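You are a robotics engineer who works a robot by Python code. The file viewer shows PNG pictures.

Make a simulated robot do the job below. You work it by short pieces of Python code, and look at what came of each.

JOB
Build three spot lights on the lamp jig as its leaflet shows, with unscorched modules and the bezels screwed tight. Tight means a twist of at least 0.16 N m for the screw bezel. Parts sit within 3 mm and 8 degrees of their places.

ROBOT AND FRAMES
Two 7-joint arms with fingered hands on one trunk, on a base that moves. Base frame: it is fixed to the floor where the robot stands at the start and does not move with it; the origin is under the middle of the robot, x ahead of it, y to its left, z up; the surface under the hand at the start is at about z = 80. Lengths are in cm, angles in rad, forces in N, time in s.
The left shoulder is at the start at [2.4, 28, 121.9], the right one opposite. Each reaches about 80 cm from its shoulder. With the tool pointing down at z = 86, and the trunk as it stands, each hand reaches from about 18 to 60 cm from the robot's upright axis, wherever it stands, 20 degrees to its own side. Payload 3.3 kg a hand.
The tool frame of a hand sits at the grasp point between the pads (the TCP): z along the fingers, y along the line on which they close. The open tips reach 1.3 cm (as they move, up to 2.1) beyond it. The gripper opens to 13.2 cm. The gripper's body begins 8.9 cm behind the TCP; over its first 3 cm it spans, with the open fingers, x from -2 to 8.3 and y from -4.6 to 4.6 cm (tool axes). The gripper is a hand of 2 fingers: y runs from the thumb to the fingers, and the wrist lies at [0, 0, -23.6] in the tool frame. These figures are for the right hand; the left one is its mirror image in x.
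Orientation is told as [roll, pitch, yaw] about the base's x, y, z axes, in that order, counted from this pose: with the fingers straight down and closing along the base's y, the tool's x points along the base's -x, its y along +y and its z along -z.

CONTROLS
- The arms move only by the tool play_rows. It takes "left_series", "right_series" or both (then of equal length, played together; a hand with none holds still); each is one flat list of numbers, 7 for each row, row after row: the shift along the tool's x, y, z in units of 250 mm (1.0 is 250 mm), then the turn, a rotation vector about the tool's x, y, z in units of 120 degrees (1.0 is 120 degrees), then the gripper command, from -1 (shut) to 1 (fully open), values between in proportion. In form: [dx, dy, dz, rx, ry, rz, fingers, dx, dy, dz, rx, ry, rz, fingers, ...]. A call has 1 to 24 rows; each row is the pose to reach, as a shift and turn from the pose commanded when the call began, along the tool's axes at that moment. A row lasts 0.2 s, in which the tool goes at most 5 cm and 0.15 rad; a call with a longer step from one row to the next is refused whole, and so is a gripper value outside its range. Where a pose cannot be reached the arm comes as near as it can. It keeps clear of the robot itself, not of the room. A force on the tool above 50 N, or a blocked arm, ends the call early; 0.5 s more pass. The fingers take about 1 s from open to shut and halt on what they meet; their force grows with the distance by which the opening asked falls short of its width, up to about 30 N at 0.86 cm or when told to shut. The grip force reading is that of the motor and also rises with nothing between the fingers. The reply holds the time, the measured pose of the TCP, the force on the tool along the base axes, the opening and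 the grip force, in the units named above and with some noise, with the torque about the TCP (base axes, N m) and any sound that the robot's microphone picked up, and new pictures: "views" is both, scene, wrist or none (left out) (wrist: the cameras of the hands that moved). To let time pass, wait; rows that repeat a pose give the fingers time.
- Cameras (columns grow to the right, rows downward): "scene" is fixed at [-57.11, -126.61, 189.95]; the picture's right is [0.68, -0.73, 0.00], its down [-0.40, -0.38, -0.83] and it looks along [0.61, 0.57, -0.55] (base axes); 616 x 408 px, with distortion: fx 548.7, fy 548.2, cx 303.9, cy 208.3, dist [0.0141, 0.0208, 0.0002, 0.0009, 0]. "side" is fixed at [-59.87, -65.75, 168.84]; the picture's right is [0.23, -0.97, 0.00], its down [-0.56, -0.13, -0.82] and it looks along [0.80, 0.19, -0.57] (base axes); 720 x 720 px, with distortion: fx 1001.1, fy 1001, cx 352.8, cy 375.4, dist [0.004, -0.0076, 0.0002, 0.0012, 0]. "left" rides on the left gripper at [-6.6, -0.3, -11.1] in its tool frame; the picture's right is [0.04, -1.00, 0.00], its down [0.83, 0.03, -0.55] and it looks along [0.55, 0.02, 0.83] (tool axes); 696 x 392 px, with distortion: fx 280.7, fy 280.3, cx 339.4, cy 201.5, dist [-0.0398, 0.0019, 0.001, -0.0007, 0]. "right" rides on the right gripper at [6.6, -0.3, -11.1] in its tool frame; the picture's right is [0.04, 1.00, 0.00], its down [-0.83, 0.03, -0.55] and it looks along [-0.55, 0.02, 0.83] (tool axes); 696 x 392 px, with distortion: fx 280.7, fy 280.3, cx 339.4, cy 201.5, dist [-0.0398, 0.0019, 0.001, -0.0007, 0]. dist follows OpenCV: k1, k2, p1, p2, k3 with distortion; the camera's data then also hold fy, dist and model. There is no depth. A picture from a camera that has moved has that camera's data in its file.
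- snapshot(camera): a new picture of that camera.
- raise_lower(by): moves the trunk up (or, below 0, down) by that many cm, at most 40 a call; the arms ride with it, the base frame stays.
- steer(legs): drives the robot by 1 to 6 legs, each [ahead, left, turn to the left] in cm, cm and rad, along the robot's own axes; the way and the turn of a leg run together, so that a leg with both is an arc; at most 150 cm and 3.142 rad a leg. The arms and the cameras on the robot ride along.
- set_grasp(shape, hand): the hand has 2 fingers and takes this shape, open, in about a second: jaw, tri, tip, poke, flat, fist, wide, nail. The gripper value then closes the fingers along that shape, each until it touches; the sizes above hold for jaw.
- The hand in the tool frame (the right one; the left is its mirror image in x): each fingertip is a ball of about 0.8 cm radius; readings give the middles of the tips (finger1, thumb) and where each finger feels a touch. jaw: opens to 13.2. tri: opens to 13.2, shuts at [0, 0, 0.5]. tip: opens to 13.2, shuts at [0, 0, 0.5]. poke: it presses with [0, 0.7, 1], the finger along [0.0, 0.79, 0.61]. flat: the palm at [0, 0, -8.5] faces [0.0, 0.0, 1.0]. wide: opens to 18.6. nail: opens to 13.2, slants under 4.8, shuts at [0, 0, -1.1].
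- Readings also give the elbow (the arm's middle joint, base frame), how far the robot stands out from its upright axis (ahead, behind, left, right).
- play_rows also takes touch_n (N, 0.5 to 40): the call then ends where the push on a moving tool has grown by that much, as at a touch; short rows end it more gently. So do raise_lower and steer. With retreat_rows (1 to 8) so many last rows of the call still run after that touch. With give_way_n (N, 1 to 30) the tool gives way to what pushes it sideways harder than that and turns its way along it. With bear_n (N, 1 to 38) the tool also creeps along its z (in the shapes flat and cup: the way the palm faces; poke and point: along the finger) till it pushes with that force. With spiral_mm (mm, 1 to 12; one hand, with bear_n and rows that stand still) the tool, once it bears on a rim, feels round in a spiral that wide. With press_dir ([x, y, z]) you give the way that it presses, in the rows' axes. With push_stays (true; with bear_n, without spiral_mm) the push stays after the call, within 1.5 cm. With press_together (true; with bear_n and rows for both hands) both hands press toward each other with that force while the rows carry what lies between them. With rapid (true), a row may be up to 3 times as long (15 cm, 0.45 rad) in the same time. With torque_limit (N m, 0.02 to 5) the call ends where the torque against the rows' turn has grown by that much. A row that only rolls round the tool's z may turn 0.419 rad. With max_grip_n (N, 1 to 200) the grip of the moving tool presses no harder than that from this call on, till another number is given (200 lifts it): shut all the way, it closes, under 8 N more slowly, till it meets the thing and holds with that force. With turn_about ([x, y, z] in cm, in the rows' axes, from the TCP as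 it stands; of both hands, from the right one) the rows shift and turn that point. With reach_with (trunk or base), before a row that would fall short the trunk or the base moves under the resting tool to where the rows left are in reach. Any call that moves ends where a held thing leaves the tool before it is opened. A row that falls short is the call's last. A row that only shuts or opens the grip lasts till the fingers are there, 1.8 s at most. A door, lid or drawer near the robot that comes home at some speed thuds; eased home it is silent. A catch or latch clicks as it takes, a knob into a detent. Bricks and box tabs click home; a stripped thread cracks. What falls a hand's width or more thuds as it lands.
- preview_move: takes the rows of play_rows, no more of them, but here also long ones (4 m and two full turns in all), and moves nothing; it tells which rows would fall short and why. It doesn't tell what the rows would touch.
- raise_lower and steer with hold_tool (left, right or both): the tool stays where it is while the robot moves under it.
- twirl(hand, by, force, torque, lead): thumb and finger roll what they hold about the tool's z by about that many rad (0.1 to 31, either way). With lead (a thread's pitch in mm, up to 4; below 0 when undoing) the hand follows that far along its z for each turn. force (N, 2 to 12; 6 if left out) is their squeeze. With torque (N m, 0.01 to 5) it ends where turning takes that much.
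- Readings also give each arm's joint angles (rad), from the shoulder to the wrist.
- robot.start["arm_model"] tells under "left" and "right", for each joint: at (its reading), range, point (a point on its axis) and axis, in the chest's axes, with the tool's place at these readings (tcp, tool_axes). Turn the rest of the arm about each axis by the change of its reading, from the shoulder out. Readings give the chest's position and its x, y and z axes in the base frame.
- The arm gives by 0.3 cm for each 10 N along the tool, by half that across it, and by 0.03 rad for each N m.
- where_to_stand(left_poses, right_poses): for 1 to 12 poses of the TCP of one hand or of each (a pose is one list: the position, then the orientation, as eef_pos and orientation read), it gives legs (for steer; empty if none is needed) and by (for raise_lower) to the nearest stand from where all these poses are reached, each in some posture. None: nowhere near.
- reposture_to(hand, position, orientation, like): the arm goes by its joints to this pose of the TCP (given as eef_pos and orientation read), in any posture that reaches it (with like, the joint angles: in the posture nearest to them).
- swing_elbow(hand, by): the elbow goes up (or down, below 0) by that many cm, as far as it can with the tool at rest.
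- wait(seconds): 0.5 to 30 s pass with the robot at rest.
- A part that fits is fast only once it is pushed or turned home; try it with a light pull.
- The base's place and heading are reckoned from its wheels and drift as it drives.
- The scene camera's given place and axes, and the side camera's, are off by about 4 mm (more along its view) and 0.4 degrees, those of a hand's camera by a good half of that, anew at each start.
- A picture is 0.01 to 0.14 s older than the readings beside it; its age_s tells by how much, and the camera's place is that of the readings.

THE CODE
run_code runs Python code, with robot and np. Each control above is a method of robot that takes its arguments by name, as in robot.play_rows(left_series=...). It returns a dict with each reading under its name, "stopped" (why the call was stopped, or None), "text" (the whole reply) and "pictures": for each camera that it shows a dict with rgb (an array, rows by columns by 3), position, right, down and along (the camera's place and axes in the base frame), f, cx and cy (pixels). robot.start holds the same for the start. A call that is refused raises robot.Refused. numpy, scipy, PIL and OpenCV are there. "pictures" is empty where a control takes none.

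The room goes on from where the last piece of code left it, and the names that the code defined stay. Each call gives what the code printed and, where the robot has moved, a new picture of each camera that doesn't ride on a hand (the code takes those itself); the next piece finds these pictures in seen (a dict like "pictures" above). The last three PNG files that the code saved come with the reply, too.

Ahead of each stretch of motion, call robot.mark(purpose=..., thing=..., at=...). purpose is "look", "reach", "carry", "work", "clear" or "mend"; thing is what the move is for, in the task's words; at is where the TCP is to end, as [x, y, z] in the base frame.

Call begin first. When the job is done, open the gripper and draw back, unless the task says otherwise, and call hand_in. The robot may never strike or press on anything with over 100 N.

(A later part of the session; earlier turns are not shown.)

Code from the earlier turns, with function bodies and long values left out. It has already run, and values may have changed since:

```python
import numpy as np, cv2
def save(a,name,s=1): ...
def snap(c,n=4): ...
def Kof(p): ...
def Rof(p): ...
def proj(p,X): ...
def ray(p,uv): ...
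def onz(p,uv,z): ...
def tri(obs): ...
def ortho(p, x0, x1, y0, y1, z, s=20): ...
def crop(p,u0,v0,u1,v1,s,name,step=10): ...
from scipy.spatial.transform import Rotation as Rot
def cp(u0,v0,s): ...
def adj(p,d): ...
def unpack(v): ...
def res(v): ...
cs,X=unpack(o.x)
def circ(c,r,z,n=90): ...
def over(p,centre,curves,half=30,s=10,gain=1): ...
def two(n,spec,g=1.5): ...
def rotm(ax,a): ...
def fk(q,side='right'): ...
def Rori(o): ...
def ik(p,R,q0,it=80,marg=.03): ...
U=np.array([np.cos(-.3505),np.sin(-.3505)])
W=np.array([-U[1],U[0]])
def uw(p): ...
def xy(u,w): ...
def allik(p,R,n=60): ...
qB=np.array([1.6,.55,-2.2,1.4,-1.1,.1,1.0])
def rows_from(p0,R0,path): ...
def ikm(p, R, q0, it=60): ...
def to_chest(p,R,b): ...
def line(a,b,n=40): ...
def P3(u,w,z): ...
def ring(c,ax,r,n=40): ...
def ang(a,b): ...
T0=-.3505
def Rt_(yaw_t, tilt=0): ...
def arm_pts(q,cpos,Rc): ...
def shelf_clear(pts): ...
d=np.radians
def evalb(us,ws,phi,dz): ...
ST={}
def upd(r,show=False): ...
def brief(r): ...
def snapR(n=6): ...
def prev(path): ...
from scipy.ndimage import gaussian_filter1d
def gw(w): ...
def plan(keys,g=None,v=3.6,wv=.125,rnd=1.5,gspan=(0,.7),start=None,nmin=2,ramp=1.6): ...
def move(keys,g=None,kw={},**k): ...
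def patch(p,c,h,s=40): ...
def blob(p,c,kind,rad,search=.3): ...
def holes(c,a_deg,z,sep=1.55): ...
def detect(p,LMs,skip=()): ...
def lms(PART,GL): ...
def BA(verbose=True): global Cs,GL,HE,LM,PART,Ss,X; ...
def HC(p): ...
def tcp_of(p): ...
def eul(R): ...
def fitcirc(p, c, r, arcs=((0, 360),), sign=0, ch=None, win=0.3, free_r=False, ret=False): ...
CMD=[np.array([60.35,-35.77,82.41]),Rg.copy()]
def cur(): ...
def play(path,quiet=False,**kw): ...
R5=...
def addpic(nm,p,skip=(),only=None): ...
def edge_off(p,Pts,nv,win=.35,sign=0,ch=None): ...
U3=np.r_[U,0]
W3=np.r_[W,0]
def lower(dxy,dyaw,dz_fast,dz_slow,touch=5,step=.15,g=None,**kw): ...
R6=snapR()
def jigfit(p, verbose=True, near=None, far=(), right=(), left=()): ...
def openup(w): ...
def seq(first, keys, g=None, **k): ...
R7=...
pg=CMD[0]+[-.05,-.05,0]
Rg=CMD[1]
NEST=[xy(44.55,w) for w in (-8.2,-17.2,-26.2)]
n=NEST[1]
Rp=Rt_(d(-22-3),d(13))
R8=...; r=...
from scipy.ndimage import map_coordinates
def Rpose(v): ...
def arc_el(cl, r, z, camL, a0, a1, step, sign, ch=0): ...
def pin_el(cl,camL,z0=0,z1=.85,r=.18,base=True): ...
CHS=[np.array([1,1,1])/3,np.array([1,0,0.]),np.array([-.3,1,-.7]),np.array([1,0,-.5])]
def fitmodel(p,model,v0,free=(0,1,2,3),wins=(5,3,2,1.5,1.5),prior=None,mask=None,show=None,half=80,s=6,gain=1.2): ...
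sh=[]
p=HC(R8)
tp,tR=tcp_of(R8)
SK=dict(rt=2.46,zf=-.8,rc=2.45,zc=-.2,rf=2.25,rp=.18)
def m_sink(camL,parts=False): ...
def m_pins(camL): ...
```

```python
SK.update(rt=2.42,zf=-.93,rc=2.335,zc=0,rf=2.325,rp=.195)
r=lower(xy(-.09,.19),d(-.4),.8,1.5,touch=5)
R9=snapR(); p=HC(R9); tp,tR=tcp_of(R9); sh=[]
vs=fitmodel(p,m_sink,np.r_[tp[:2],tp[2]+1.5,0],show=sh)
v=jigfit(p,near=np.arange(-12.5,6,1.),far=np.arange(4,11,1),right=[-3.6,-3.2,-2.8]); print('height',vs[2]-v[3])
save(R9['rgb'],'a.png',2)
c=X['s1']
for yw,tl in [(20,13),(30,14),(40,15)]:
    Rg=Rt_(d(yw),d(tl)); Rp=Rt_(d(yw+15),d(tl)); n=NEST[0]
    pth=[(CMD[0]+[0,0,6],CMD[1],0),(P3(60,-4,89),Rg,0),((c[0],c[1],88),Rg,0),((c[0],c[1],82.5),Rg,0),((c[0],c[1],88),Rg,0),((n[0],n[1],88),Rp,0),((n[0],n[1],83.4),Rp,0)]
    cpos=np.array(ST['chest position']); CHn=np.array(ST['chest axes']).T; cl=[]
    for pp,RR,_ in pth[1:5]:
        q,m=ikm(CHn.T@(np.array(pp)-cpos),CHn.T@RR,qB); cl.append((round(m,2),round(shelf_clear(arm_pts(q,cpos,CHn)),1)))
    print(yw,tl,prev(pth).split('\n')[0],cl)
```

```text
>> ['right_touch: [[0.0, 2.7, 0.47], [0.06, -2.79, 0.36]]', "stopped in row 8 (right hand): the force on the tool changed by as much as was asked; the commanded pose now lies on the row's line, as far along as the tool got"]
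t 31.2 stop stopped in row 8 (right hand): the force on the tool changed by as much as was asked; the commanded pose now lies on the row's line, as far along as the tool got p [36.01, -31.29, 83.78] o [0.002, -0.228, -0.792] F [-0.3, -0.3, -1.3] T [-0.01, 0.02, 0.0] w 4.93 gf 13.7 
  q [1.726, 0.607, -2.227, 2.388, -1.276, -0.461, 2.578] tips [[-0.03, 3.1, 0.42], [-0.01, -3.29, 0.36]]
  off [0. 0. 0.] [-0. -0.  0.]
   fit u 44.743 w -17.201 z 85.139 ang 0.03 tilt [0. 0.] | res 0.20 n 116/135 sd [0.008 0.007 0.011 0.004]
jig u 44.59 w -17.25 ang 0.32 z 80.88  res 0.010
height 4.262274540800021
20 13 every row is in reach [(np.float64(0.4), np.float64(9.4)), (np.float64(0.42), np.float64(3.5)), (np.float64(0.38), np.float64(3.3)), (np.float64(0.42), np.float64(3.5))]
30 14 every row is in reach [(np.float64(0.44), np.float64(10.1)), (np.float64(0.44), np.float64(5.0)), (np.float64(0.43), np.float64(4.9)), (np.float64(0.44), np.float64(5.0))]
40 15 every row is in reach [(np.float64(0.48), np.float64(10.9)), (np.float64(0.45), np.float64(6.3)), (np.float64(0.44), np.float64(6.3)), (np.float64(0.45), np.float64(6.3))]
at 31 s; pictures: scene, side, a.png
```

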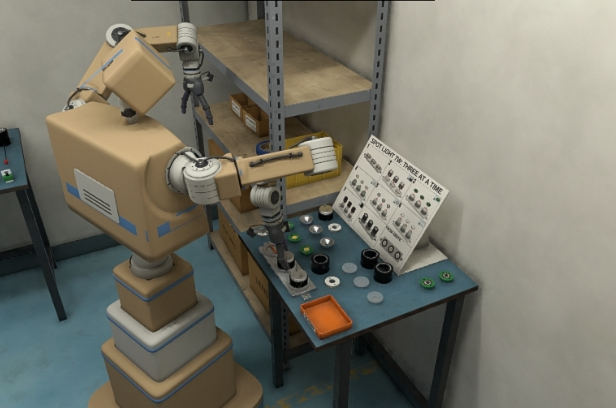

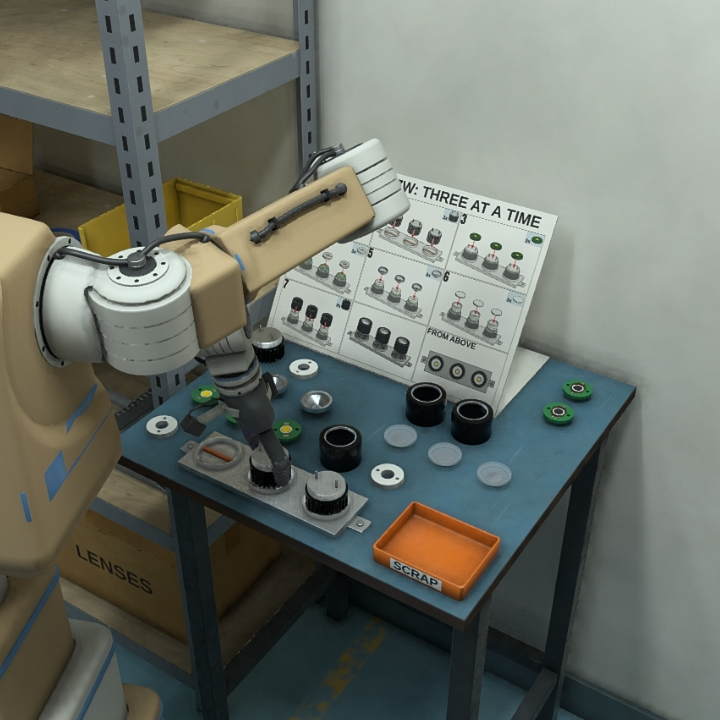

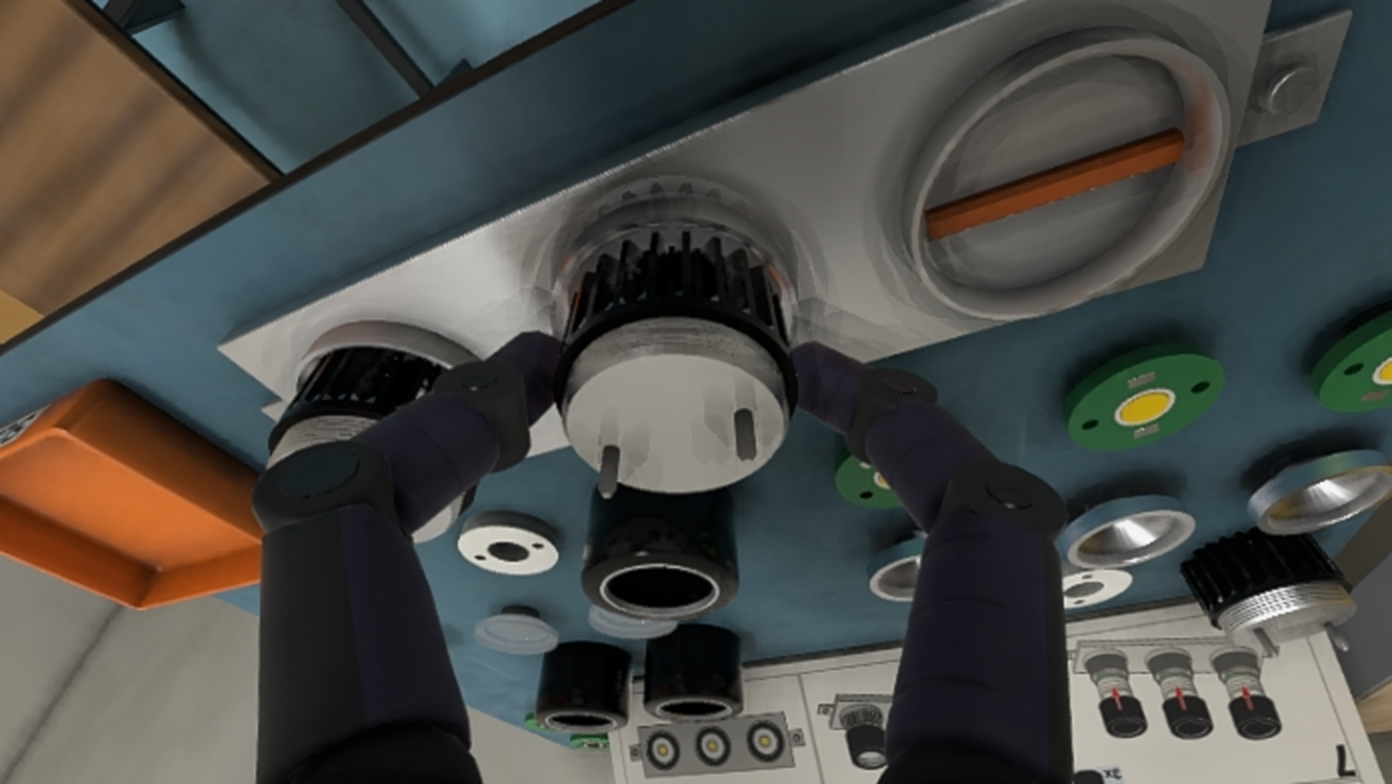

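```python
r=lower(xy(-.15,-.04),d(.2),.05,.75,touch=7,step=.12)
R10=snapR(); p=HC(R10); tp,tR=tcp_of(R10); sh=[]
vs=fitmodel(p,m_sink,np.r_[tp[:2],tp[2]+1.5,0],show=sh)
vs=fitmodel(p,m_sink,vs,free=range(6),show=sh)
v=jigfit(p,near=np.arange(-12.5,6,1.),far=np.arange(4,11,1),right=[-3.6,-3.2,-2.8]); print('height',vs[2]-v[3])
save(np.hstack(sh),'a.png')
```

```text
>> ['right_touch: [[0.04, 2.76, 0.52], [0.04, -2.79, 0.38]]', "stopped in row 9 (right hand): the force on the tool changed by as much as was asked; the commanded pose now lies on the row's line, as far along as the tool got"]
t 33.5 stop stopped in row 9 (right hand): the force on the tool changed by as much as was asked; the commanded pose now lies on the row's line, as far along as the tool got p [35.72, -31.27, 83.45] o [0.002, -0.23, -0.792] F [0.1, 0.6, 1.8] T [0.02, -0.02, 0.02] w 4.93 gf 14.2 
  q [1.707, 0.6, -2.231, 2.384, -1.276, -0.482, 2.585] tips [[-0.04, 3.16, 0.47], [-0.01, -3.29, 0.36]]
  off [0. 0. 0.] [-0. -0. -0.]
   fit u 44.395 w -17.186 z 84.857 ang 0.70 tilt [0. 0.] | res 0.19 n 129/135 sd [0.007 0.007 0.009 0.003]
   fit u 44.366 w -17.173 z 84.892 ang 1.06 tilt [0.3 0.4] | res 0.10 n 128/135 sd [0.01  0.009 0.014 0.004 0.003 0.003]
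jig u 44.55 w -17.32 ang 0.24 z 80.93  res 0.007
height 3.9607264204484096
at 33 s; pictures: scene, side, a.png
```

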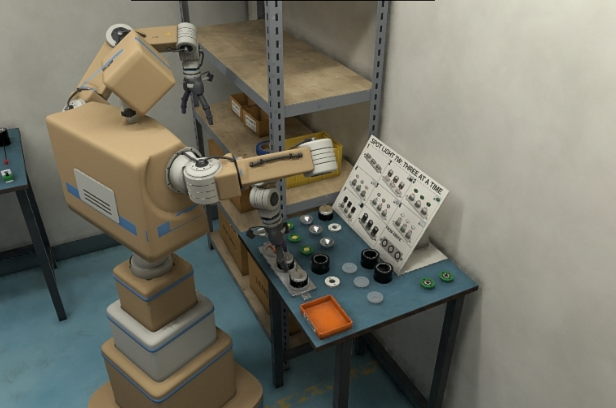

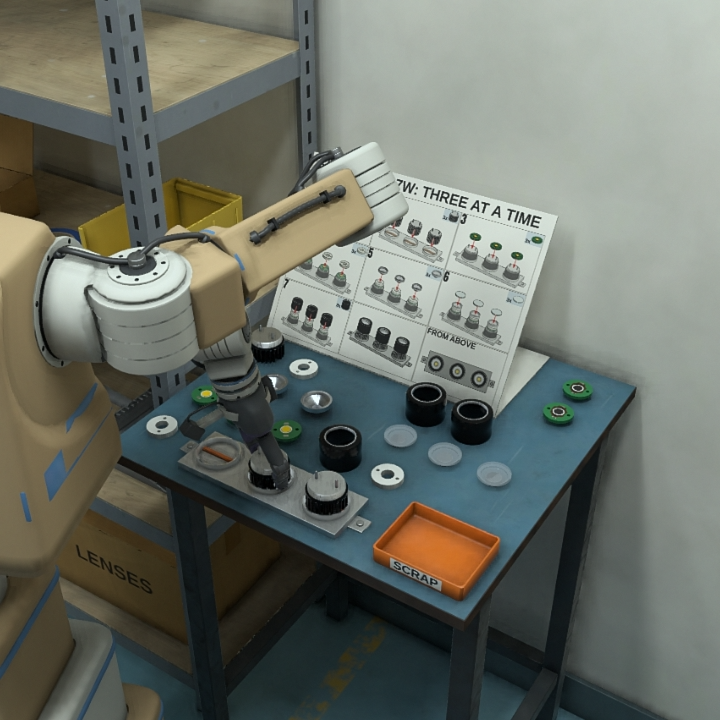

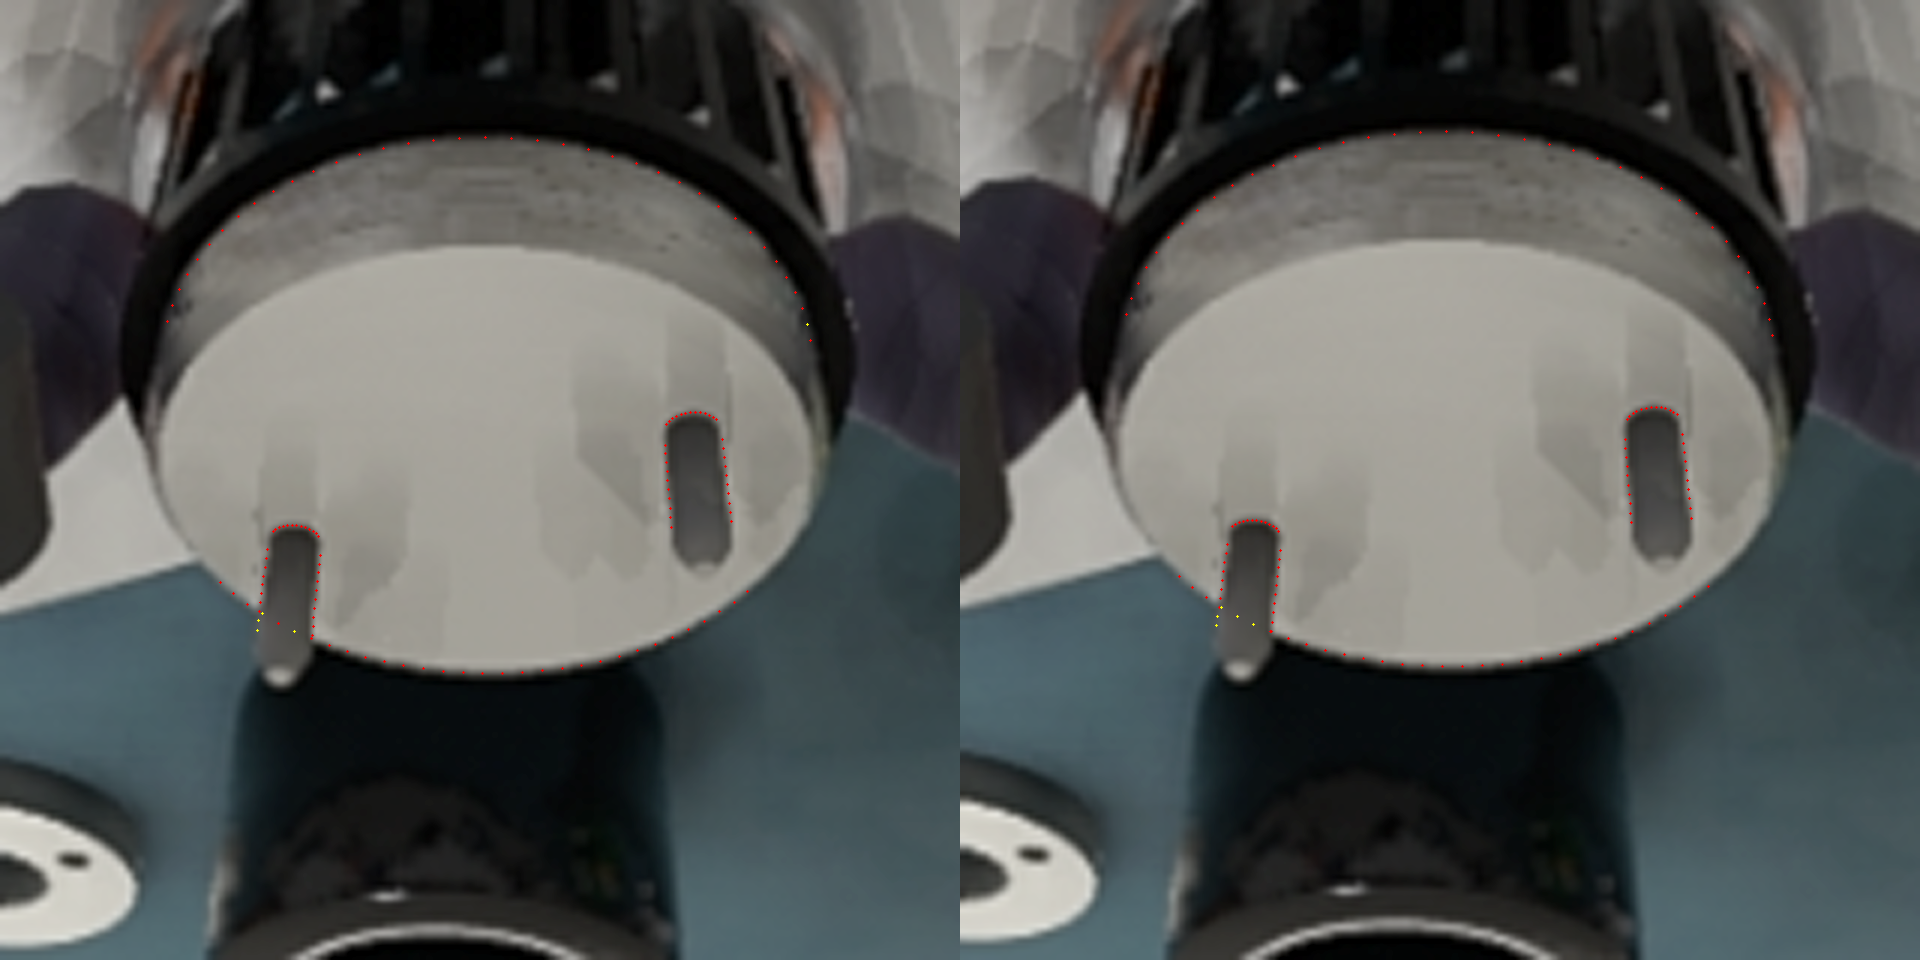

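```python
p0,R0_=cur()
robot.mark(purpose='clear',thing='heat sink',at=[float(p0[0]),float(p0[1]),89.])
r=play(openup(6.7))
c=X['s1']; Rg=Rt_(d(30),d(14))
robot.mark(purpose='reach',thing='heat sink',at=[float(c[0]),float(c[1]),82.6])
tg=np.r_[c[:2],82.65]
path=plan([((p0[0],p0[1],89.3),R0_),(P3(61,-4,90),Rt_(d(22),d(14))),(tg-Rg[:,2]*5.5,Rg),(tg,Rg)],rnd=1.2)
t=prev(path); print(t,len(path))
def clear_now():
    return round(shelf_clear(arm_pts(np.array(ST['right_joint angles']),np.array(ST['chest position']),np.array(ST['chest axes']).T)),1)
if t.startswith('every'):
    r=play(path); print('clear',clear_now()); R11=snapR(); tp,tR=tcp_of(R11); save(R11['rgb'],'a.png',2)
    p=HC(R11); sh=[]
    vs=fitmodel(p,m_sink,np.r_[c[:2],83.85,d(-15)],wins=(8,5,3,2,1.5),show=sh); save(sh[0],'b.png')
    print('sink - finger line in tool axes',(tR.T@(vs[:3]-(tp+tR[:,2]*.48)-[0,0,vs[2]-(tp+tR[:,2]*.48)[2]])).round(2))
```

```text
>> ['right_mean force: [0.32, 0.04, 0.78]']
t 34.5 stop None p [35.68, -31.29, 83.41] o [0.002, -0.228, -0.792] F [-0.7, 0.1, 0.8] T [0.0, -0.01, 0.01] w 6.64 gf 0.1 
  q [1.705, 0.6, -2.232, 2.384, -1.274, -0.482, 2.585] tips [[-0.04, 4.03, 0.5], [-0.05, -4.2, 0.41]]
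  off [-0.04 -0.02 -0.04] [-0.     0.002 -0.   ]
every row is in reach
right fingertips at the last pose, as now bent (base frame): [[65.0, -17.5, 81.9], [66.4, -25.7, 82.0]] 14
t 38.4 stop None p [65.62, -21.68, 82.44] o [0.002, -0.244, 0.168] F [0.2, -0.1, 0.1] T [0.02, 0.01, -0.03] w 6.65 gf 0.2 
  q [1.569, 0.136, -2.234, 0.782, -0.846, 0.279, 0.724] tips [[-0.04, 4.03, 0.5], [-0.05, -4.2, 0.41]]
  off [ 0.01 -0.18 -0.21] [ 0.002  0.    -0.005]
clear 5.5
   fit u 69.202 w 2.309 z 83.809 ang -14.84 tilt [0. 0.] | res 0.19 n 103/135 sd [0.011 0.004 0.011 0.003]
sink - finger line in tool axes [-0.08  0.06  0.02]
at 38 s; pictures: scene, side, a.png, b.png
```

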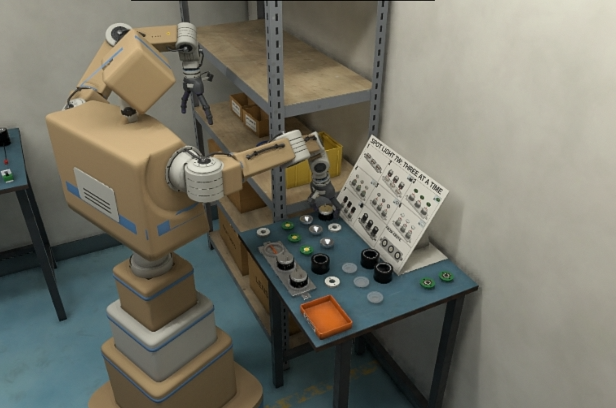

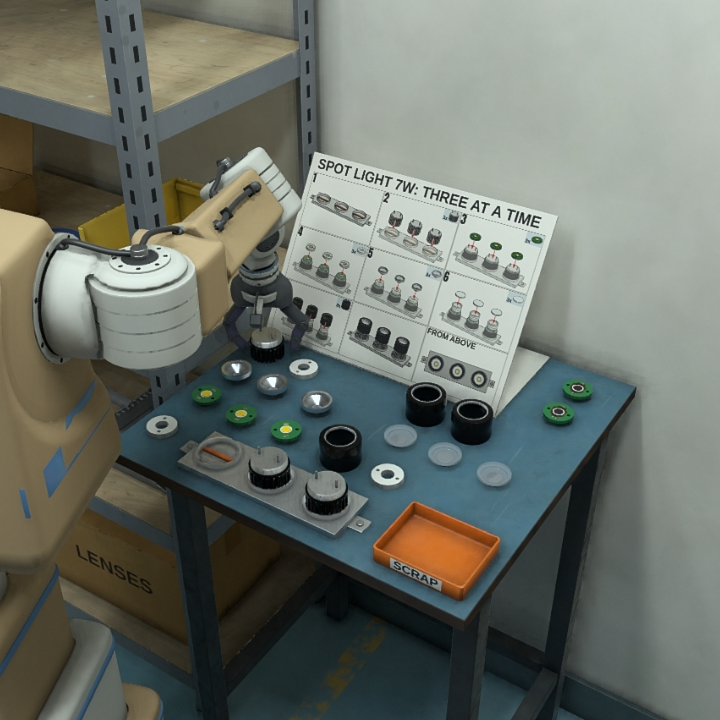

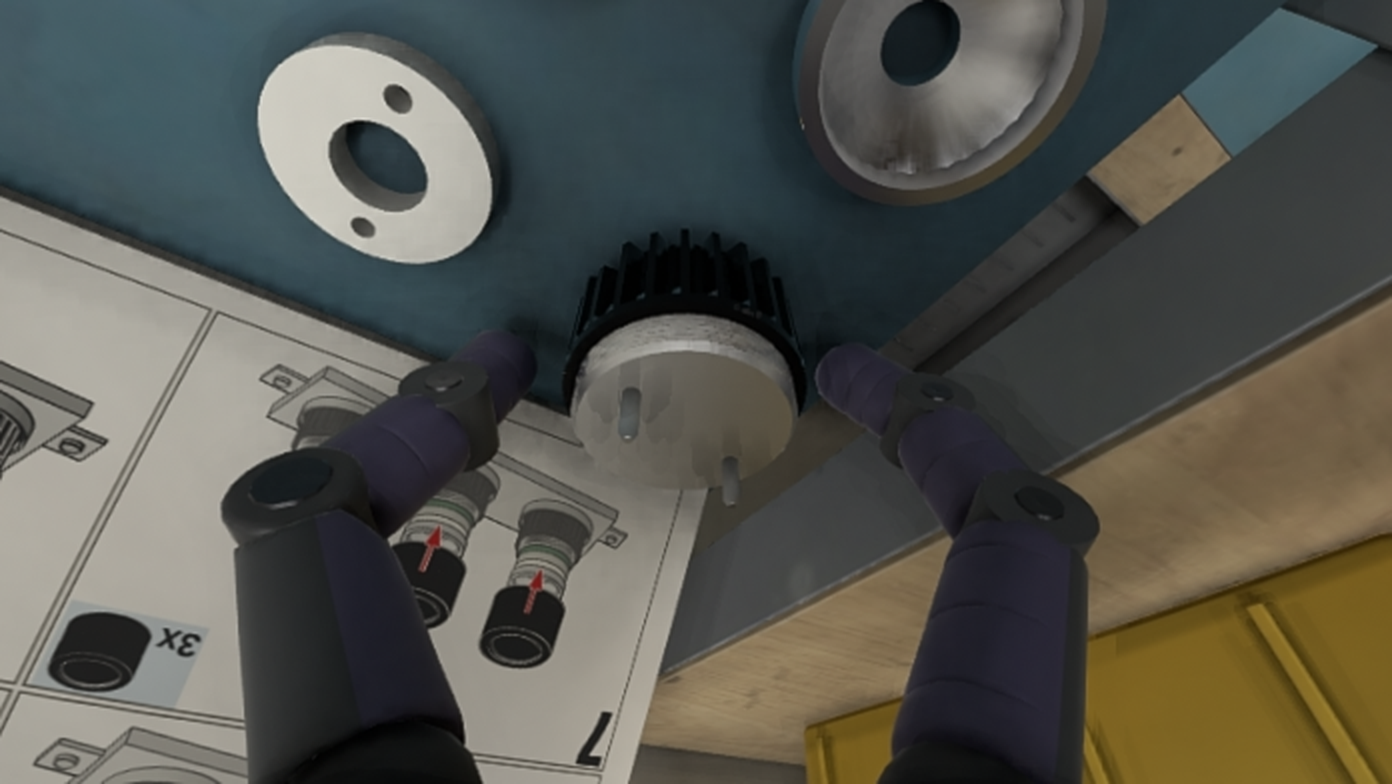

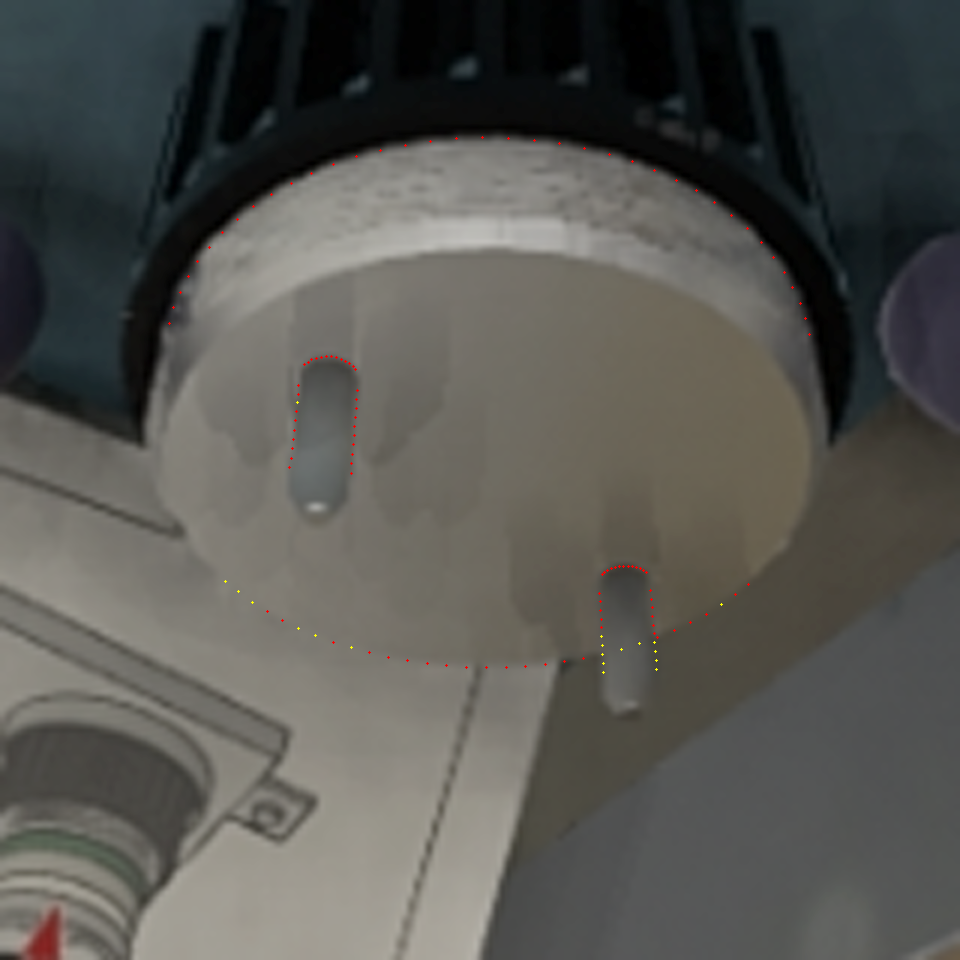

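```python
Rg=CMD[1]; pg=CMD[0]+Rg@np.array([-.05,.08,0]); pg[2]=CMD[0][2]
r=play([(pg,Rg,gw(6.1)),(pg,Rg,-1)],max_grip_n=14)
n=NEST[0]; Rp=Rt_(d(30+15.2),d(14))
if 4.6<r['right_grip_width']<5.3:
    robot.mark(purpose='carry',thing='heat sink',at=[float(n[0]),float(n[1]),83.4])
    path=plan([(pg+[0,0,4.2]+P3(-.5,-.4,0),Rg),(P3(61,-3.5,87.5),Rt_(d(35),d(14))),(np.r_[n+U*1.5+W*.4,87.8],Rp),(np.r_[n,85.3],Rp)],rnd=1.1)
    t=prev(path); print(t,len(path))
    if t.startswith('every'):
        r=play(path); R12=snapR(); tp,tR=tcp_of(R12); save(R12['rgb'],'a.png',2)
        p=HC(R12); sh=[]
        vs=fitmodel(p,m_sink,np.r_[tp[:2],tp[2]+1.45,0],wins=(8,5,3,2,1.5),show=sh); save(sh[0],'b.png')
```

```text
>> ['right_touch: [[0.06, 2.58, 0.46], [-0.05, -2.87, 0.4]]']
t 39.7 stop None p [65.6, -21.53, 82.41] o [0.002, -0.242, 0.168] F [-0.5, -0.7, 0.7] T [-0.01, 0.02, 0.01] w 4.89 gf 14.2 
  q [1.567, 0.129, -2.234, 0.773, -0.848, 0.283, 0.724] tips [[0.01, 3.22, 0.46], [-0.03, -3.43, 0.41]]
  off [-0.04 -0.12 -0.24] [ 0.002  0.002 -0.005]
every row is in reach
right fingertips at the last pose, as now bent (base frame): [[37.8, -20.1, 84.7], [40.6, -26.1, 84.7]] 11
  >> ['right_touch: [[0.02, 2.58, 0.59], [-0.01, -2.84, 0.37]]']
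t 42.9 stop None p [39.11, -23.1, 85.12] o [0.008, -0.239, 0.436] F [0.9, 0.5, -0.7] T [-0.01, -0.01, 0.01] w 4.92 gf 13.8 
  q [1.73, 0.663, -2.129, 2.335, -1.042, -0.459, 1.166] tips [[0.01, 3.22, 0.46], [-0.03, -3.43, 0.41]]
  off [ 0.08 -0.1  -0.18] [ 0.008  0.005 -0.002]
   fit u 44.856 w -8.190 z 86.491 ang 0.30 tilt [0. 0.] | res 0.17 n 111/135 sd [0.01  0.005 0.011 0.003]
at 43 s; pictures: scene, side, a.png, b.png
```

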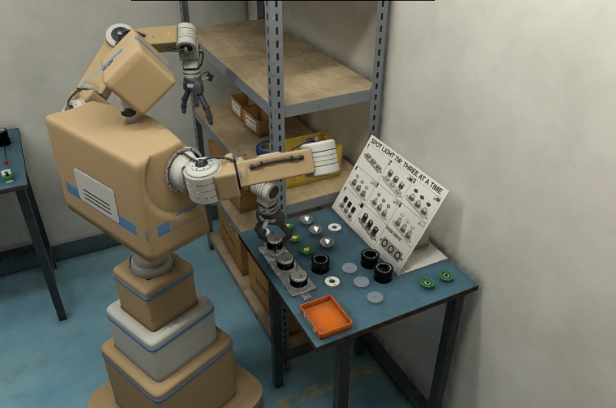

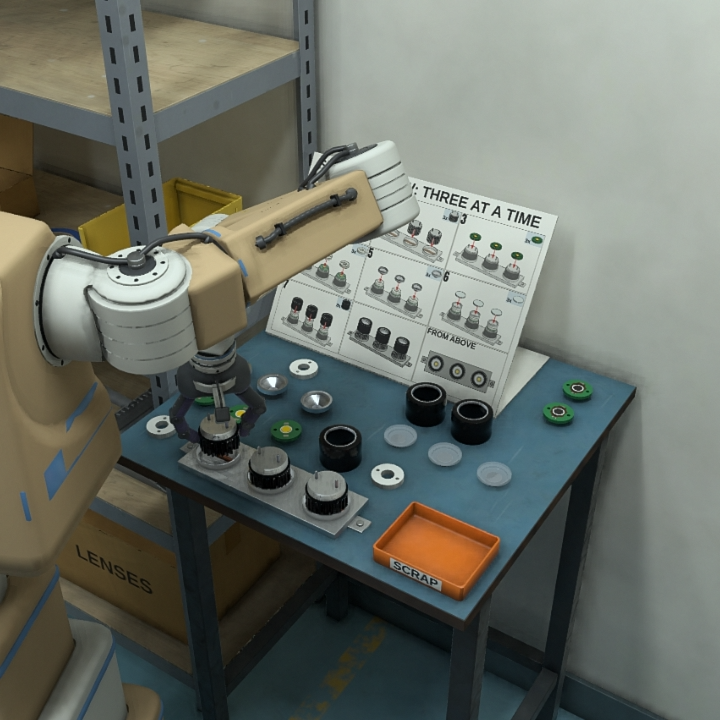

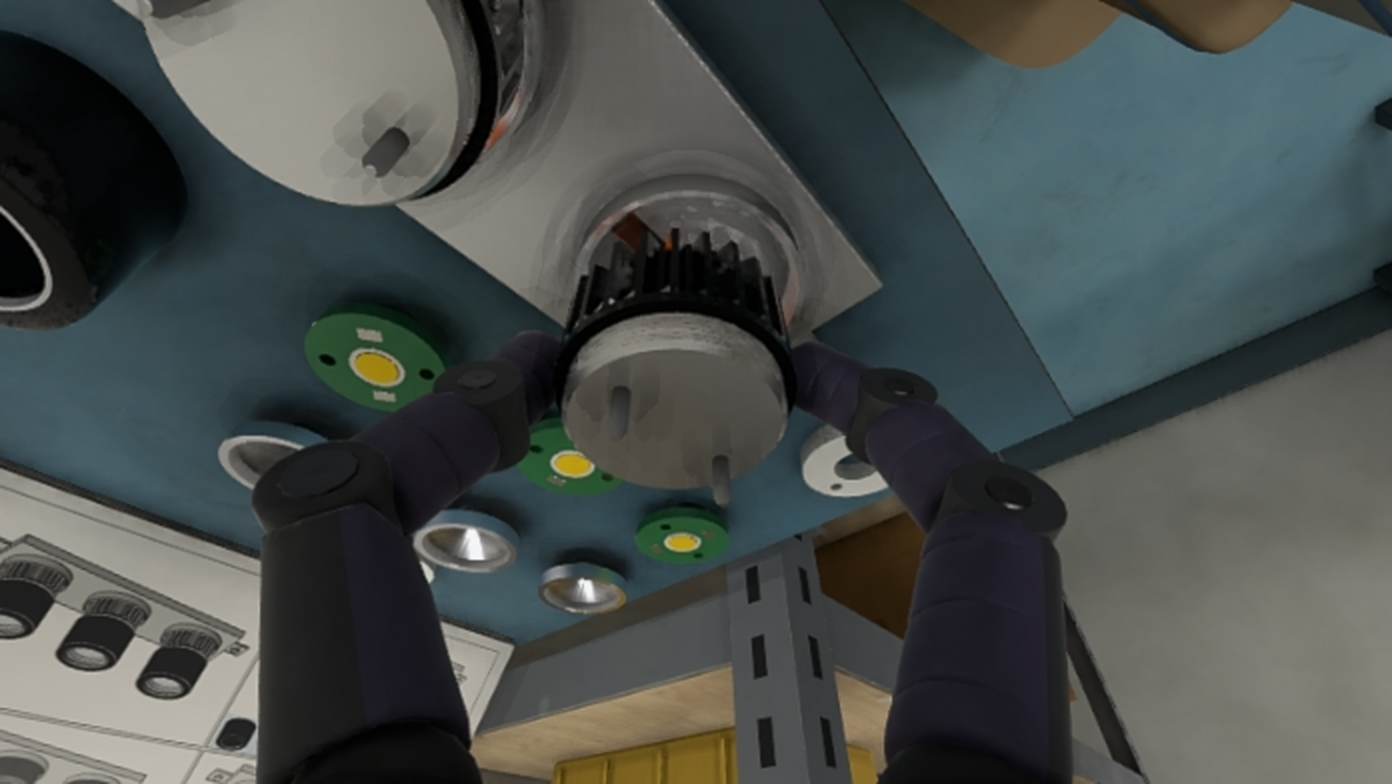

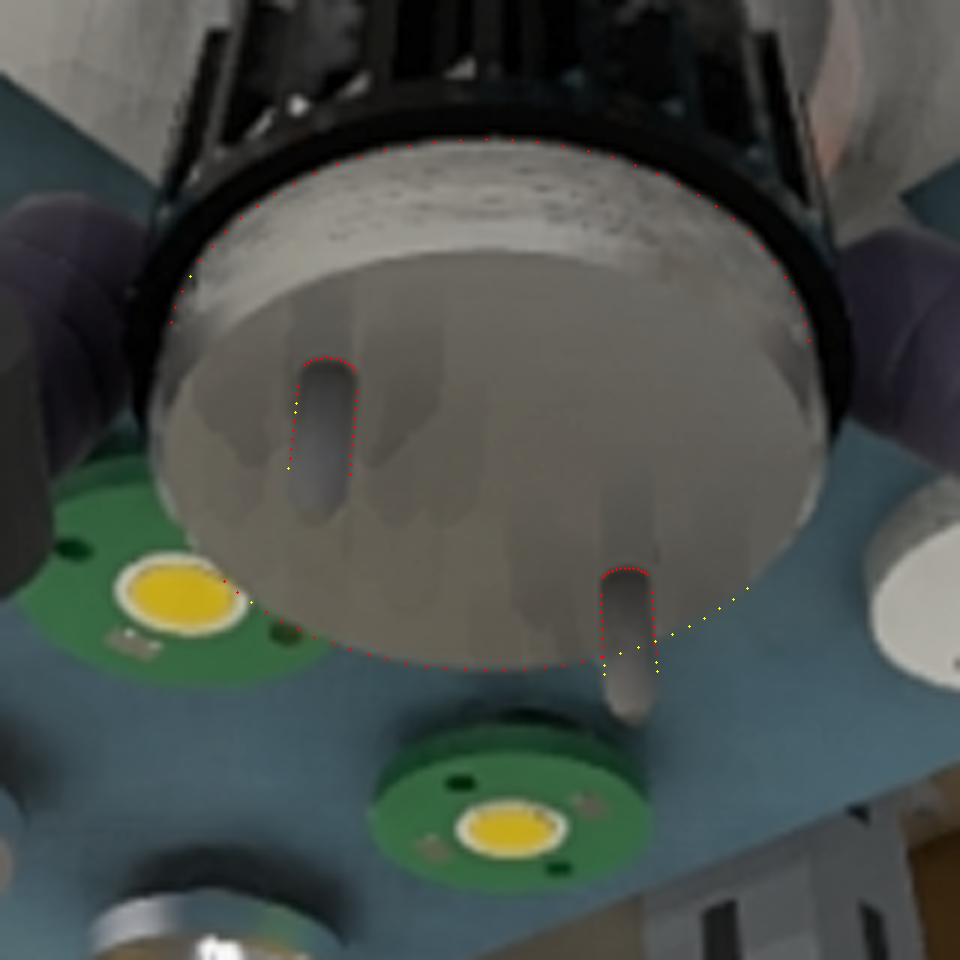

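```python
def nest_of(v,k): 
    return np.r_[xy(v[0],-17.17+v[1]),v[3]]+rotm([0,0,1],T0+v[2])@np.array([0,9.*(1-k),0])
v=jigfit(p,near=np.arange(2.5,12.6,.5),far=np.arange(3,8.1,.5),left=[-3.7,-3.3,-2.9,-2.5,-2.1,-1.7])
dl=nest_of(v,0)-vs[:3]; print(uw(dl),dl[2]+3.93,np.degrees(v[2]-vs[3]))
if np.linalg.norm(dl[:2])<.6:
    r=lower(dl,v[2]-vs[3],.6,1.55,touch=6)
    R13=snapR(); p=HC(R13); tp,tR=tcp_of(R13); sh=[]
    vs=fitmodel(p,m_sink,np.r_[tp[:2],tp[2]+1.45,0],wins=(8,5,3,2,1.5),show=sh)
    v=jigfit(p,near=np.arange(4,12.6,.5),far=np.arange(3,7.1,.5),left=[-3.7,-3.3,-2.9,-2.5,-2.1]); print('height',vs[2]-v[3],uw(nest_of(v,0)-vs[:3]))
    save(R13['rgb'],'a.png',2)
```

```text
jig u 44.68 w -16.92 ang 0.26 z 80.89  res 0.001
[-0.21621635  0.26616059] -1.6756724573110016 -0.04353121335394772
  >> ['right_touch: [[0.07, 2.61, 0.49], [0.0, -2.86, 0.4]]', "stopped in row 10 (right hand): the force on the tool changed by as much as was asked; the commanded pose now lies on the row's line, as far along as the tool got"]
t 45.3 stop stopped in row 10 (right hand): the force on the tool changed by as much as was asked; the commanded pose now lies on the row's line, as far along as the tool got p [38.84, -22.67, 83.97] o [0.008, -0.239, 0.436] F [-2.5, -0.5, 1.8] T [-0.02, 0.0, -0.04] w 4.95 gf 14.1 
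  q [1.686, 0.644, -2.133, 2.313, -1.03, -0.494, 1.157] tips [[-0.05, 3.0, 0.37], [-0.03, -3.43, 0.41]]
  off [0. 0. 0.] [ 0. -0. -0.]
   fit u 44.454 w -8.087 z 85.492 ang -0.32 tilt [0. 0.] | res 0.21 n 99/135 sd [0.01  0.005 0.012 0.003]
jig u 44.58 w -17.00 ang 0.15 z 80.96  res 0.002
height 4.5359868258864395 [0.10119914 0.09060945]
at 45 s; pictures: scene, side, a.png
```

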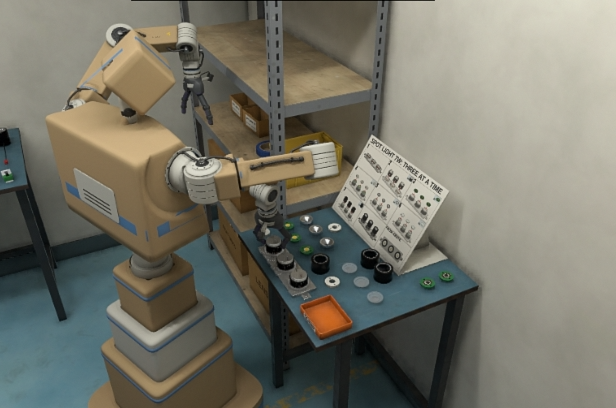

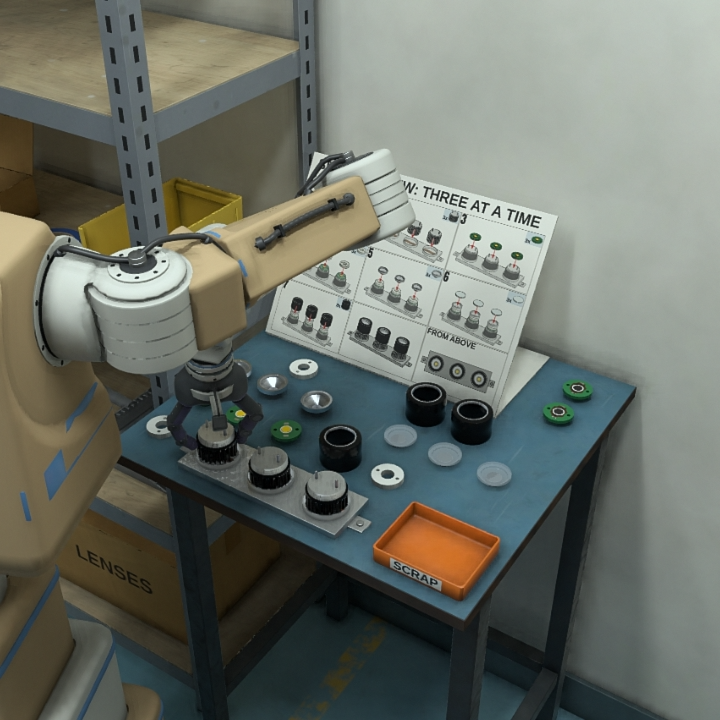

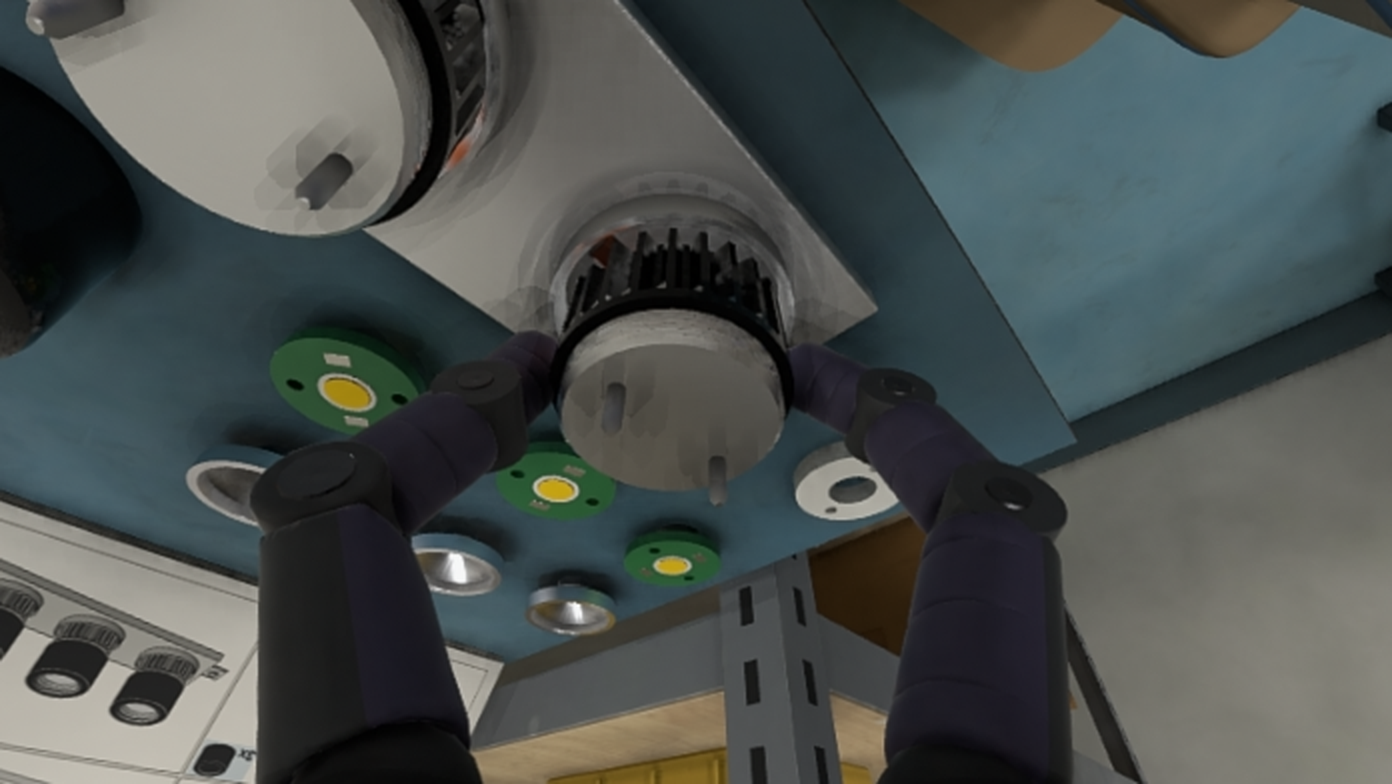

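```python
JH=[3.955,12.955]
def jigfit(p,verbose=True,near=(),far=(),right=(),left=()):
    v=np.array([44.5,0.,0.,80.95]); a,b_=JH
    for it in range(4):
        Rj=rotm([0,0,1],T0+v[2]); c=np.r_[xy(v[0],-17.17+v[1]),v[3]]
        A=[];b=[]
        for lst,loc,nl in [(near,lambda t:(-a,t),(1,0)),(far,lambda t:(a,t),(-1,0)),(right,lambda t:(t,-b_),(0,1)),(left,lambda t:(t,b_),(0,-1))]:
            if not len(lst): continue
            L=np.array([[*loc(t),0] for t in lst],float); Pt=c+L@Rj.T; nv=Rj@np.r_[nl,0]
            e=edge_off(p,Pt,nv,.4 if it==0 else .2,sign=1,ch=(1,0,-.5))
            for l,pt,ee in zip(L,Pt,e):
                dd=pt-p['position']
                A.append([nv@U3,nv@W3,nv@np.cross([0,0,1],pt-c),-(nv@dd)/dd[2]]); b.append(ee)
        A=np.array(A);b=np.array(b); w=np.ones(len(b))
        for _ in range(8):
            x=np.linalg.lstsq(np.vstack([A*w[:,None],np.eye(4)*.02]),np.r_[b*w,np.zeros(4)],rcond=None)[0]; w=1/np.sqrt(1+((b-A@x)/.03)**2)
        v+=x
    if verbose: print('jig u %.2f w %.2f ang %.2f z %.2f  res %.3f'%(v[0],-17.17+v[1],np.degrees(v[2]),v[3],np.median(abs(b-A@x))))
    return v
JL={'R6':dict(near=np.arange(-12.5,9,1.),far=[-5.5,-5,-4.5,2,3,4,5,6,7,8,9],right=[-3.6,-3,-2.5,-2]),
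'R9':dict(near=np.arange(-12.5,6,1.),far=np.arange(4,11,1),right=[-3.6,-3.2,-2.8]),'R10':dict(near=np.arange(-12.5,6,1.),far=np.arange(4,11,1),right=[-3.6,-3.2,-2.8]),
'R12':dict(near=np.arange(2.5,12.6,.5),far=np.arange(3,8.1,.5),left=[-3.7,-3.3,-2.9,-2.5,-2.1,-1.7]),'R13':dict(near=np.arange(4,12.6,.5),far=np.arange(3,7.1,.5),left=[-3.7,-3.3,-2.9,-2.5,-2.1])}
for nm,k in [('R6',2),('R9',1),('R10',1),('R12',0),('R13',0)]:
    P_=globals()[nm]; p=HC(P_); tp,tR=tcp_of(P_); v=jigfit(p,**JL[nm])
    vs=fitmodel(p,m_sink,np.r_[tp[:2],tp[2]+1.45,0],wins=(8,5,3,2,1.5)); vs=fitmodel(p,m_sink,vs,free=range(6))
    bot=vs[:3]-Rpose(vs)[:,2]*3.8; print(nm,'top-nest',uw(vs[:3]-nest_of(v,k)).round(2),'bottom-nest',uw(bot-nest_of(v,k)).round(2),'h',round(vs[2]-v[3],2))
```

```text
jig u 44.50 w -17.20 ang 0.32 z 81.05  res 0.006
   fit u 44.558 w -26.290 z 84.844 ang 0.33 tilt [0. 0.] | res 0.20 n 126/135 sd [0.006 0.003 0.01  0.004]
   fit u 44.548 w -26.291 z 84.878 ang 0.30 tilt [-0.2  1. ] | res 0.11 n 129/135 sd [0.007 0.003 0.013 0.004 0.004 0.004]
R6 top-nest [ 0.   -0.09] bottom-nest [-0.06 -0.1 ] h 3.83
jig u 44.50 w -17.14 ang 0.29 z 81.00  res 0.003
   fit u 44.743 w -17.201 z 85.139 ang 0.02 tilt [0. 0.] | res 0.20 n 114/135 sd [0.008 0.007 0.011 0.004]
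   fit u 44.642 w -17.160 z 85.254 ang 1.18 tilt [0.8 1.2] | res 0.10 n 125/135 sd [0.011 0.01  0.015 0.004 0.003 0.003]
R9 top-nest [ 0.14 -0.03] bottom-nest [0.06 0.03] h 4.25
jig u 44.46 w -17.17 ang 0.23 z 81.06  res 0.008
   fit u 44.395 w -17.185 z 84.858 ang 0.71 tilt [0. 0.] | res 0.20 n 129/135 sd [0.007 0.007 0.009 0.003]
   fit u 44.365 w -17.173 z 84.892 ang 1.05 tilt [0.3 0.4] | res 0.10 n 128/135 sd [0.01  0.009 0.014 0.004 0.003 0.003]
R10 top-nest [-0.09 -0.01] bottom-nest [-0.12  0.02] h 3.83
jig u 44.61 w -17.00 ang 0.27 z 81.03  res 0.000
   fit u 44.856 w -8.190 z 86.491 ang 0.30 tilt [0. 0.] | res 0.17 n 111/135 sd [0.01  0.005 0.011 0.003]
   fit u 44.826 w -8.222 z 86.538 ang 0.06 tilt [-0.5  0.6] | res 0.10 n 111/135 sd [0.014 0.007 0.016 0.003 0.003 0.004]
R12 top-nest [ 0.26 -0.22] bottom-nest [ 0.22 -0.25] h 5.51
jig u 44.50 w -17.07 ang 0.12 z 81.10  res 0.001
   fit u 44.454 w -8.087 z 85.492 ang -0.32 tilt [0. 0.] | res 0.21 n 99/135 sd [0.01  0.005 0.012 0.003]
   fit u 44.475 w -8.058 z 85.458 ang 0.19 tilt [1.2 0.2] | res 0.10 n 111/135 sd [0.013 0.006 0.015 0.003 0.003 0.004]
R13 top-nest [-0.01  0.02] bottom-nest [-0.02  0.1 ] h 4.36
at 45 s; pictures: none, as the robot has not moved
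```

```python
r=lower(xy(-.06,-.09),0,.05,.95,touch=7,step=.13)
R14=snapR(); p=HC(R14); tp,tR=tcp_of(R14); v=jigfit(p,**JL['R13'])
vs=fitmodel(p,m_sink,np.r_[tp[:2],tp[2]+1.45,0],wins=(8,5,3,2,1.5)); vs=fitmodel(p,m_sink,vs,free=range(6))
bot=vs[:3]-Rpose(vs)[:,2]*3.8; print('top-nest',uw(vs[:3]-nest_of(v,0)).round(2),'bottom-nest',uw(bot-nest_of(v,0)).round(2),'h',round(vs[2]-v[3],2))
save(R14['rgb'],'a.png',2)
```

```text
>> ['right_touch: [[-0.06, 2.53, 0.52], [0.01, -2.9, 0.5]]', "stopped in row 7 (right hand): the force on the tool changed by as much as was asked; the commanded pose now lies on the row's line, as far along as the tool got"]
t 47.2 stop stopped in row 7 (right hand): the force on the tool changed by as much as was asked; the commanded pose now lies on the row's line, as far along as the tool got p [38.78, -22.69, 83.71] o [0.008, -0.239, 0.436] F [0.5, 0.7, -0.1] T [0.02, 0.02, -0.01] w 4.92 gf 14.1 
  q [1.676, 0.646, -2.135, 2.311, -1.026, -0.504, 1.15] tips [[-0.05, 3.0, 0.37], [-0.03, -3.43, 0.41]]
  off [0. 0. 0.] [ 0. -0. -0.]
jig u 44.47 w -17.03 ang 0.27 z 81.05  res 0.001
   fit u 44.420 w -8.022 z 85.132 ang 0.01 tilt [0. 0.] | res 0.19 n 104/135 sd [0.01  0.005 0.012 0.003]
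   fit u 44.434 w -8.004 z 85.110 ang 0.38 tilt [0.9 0.3] | res 0.10 n 112/135 sd [0.013 0.007 0.015 0.003 0.003 0.004]
top-nest [0.01 0.02] bottom-nest [-0.02  0.08] h 4.06
at 47 s; pictures: scene, side, a.png
```

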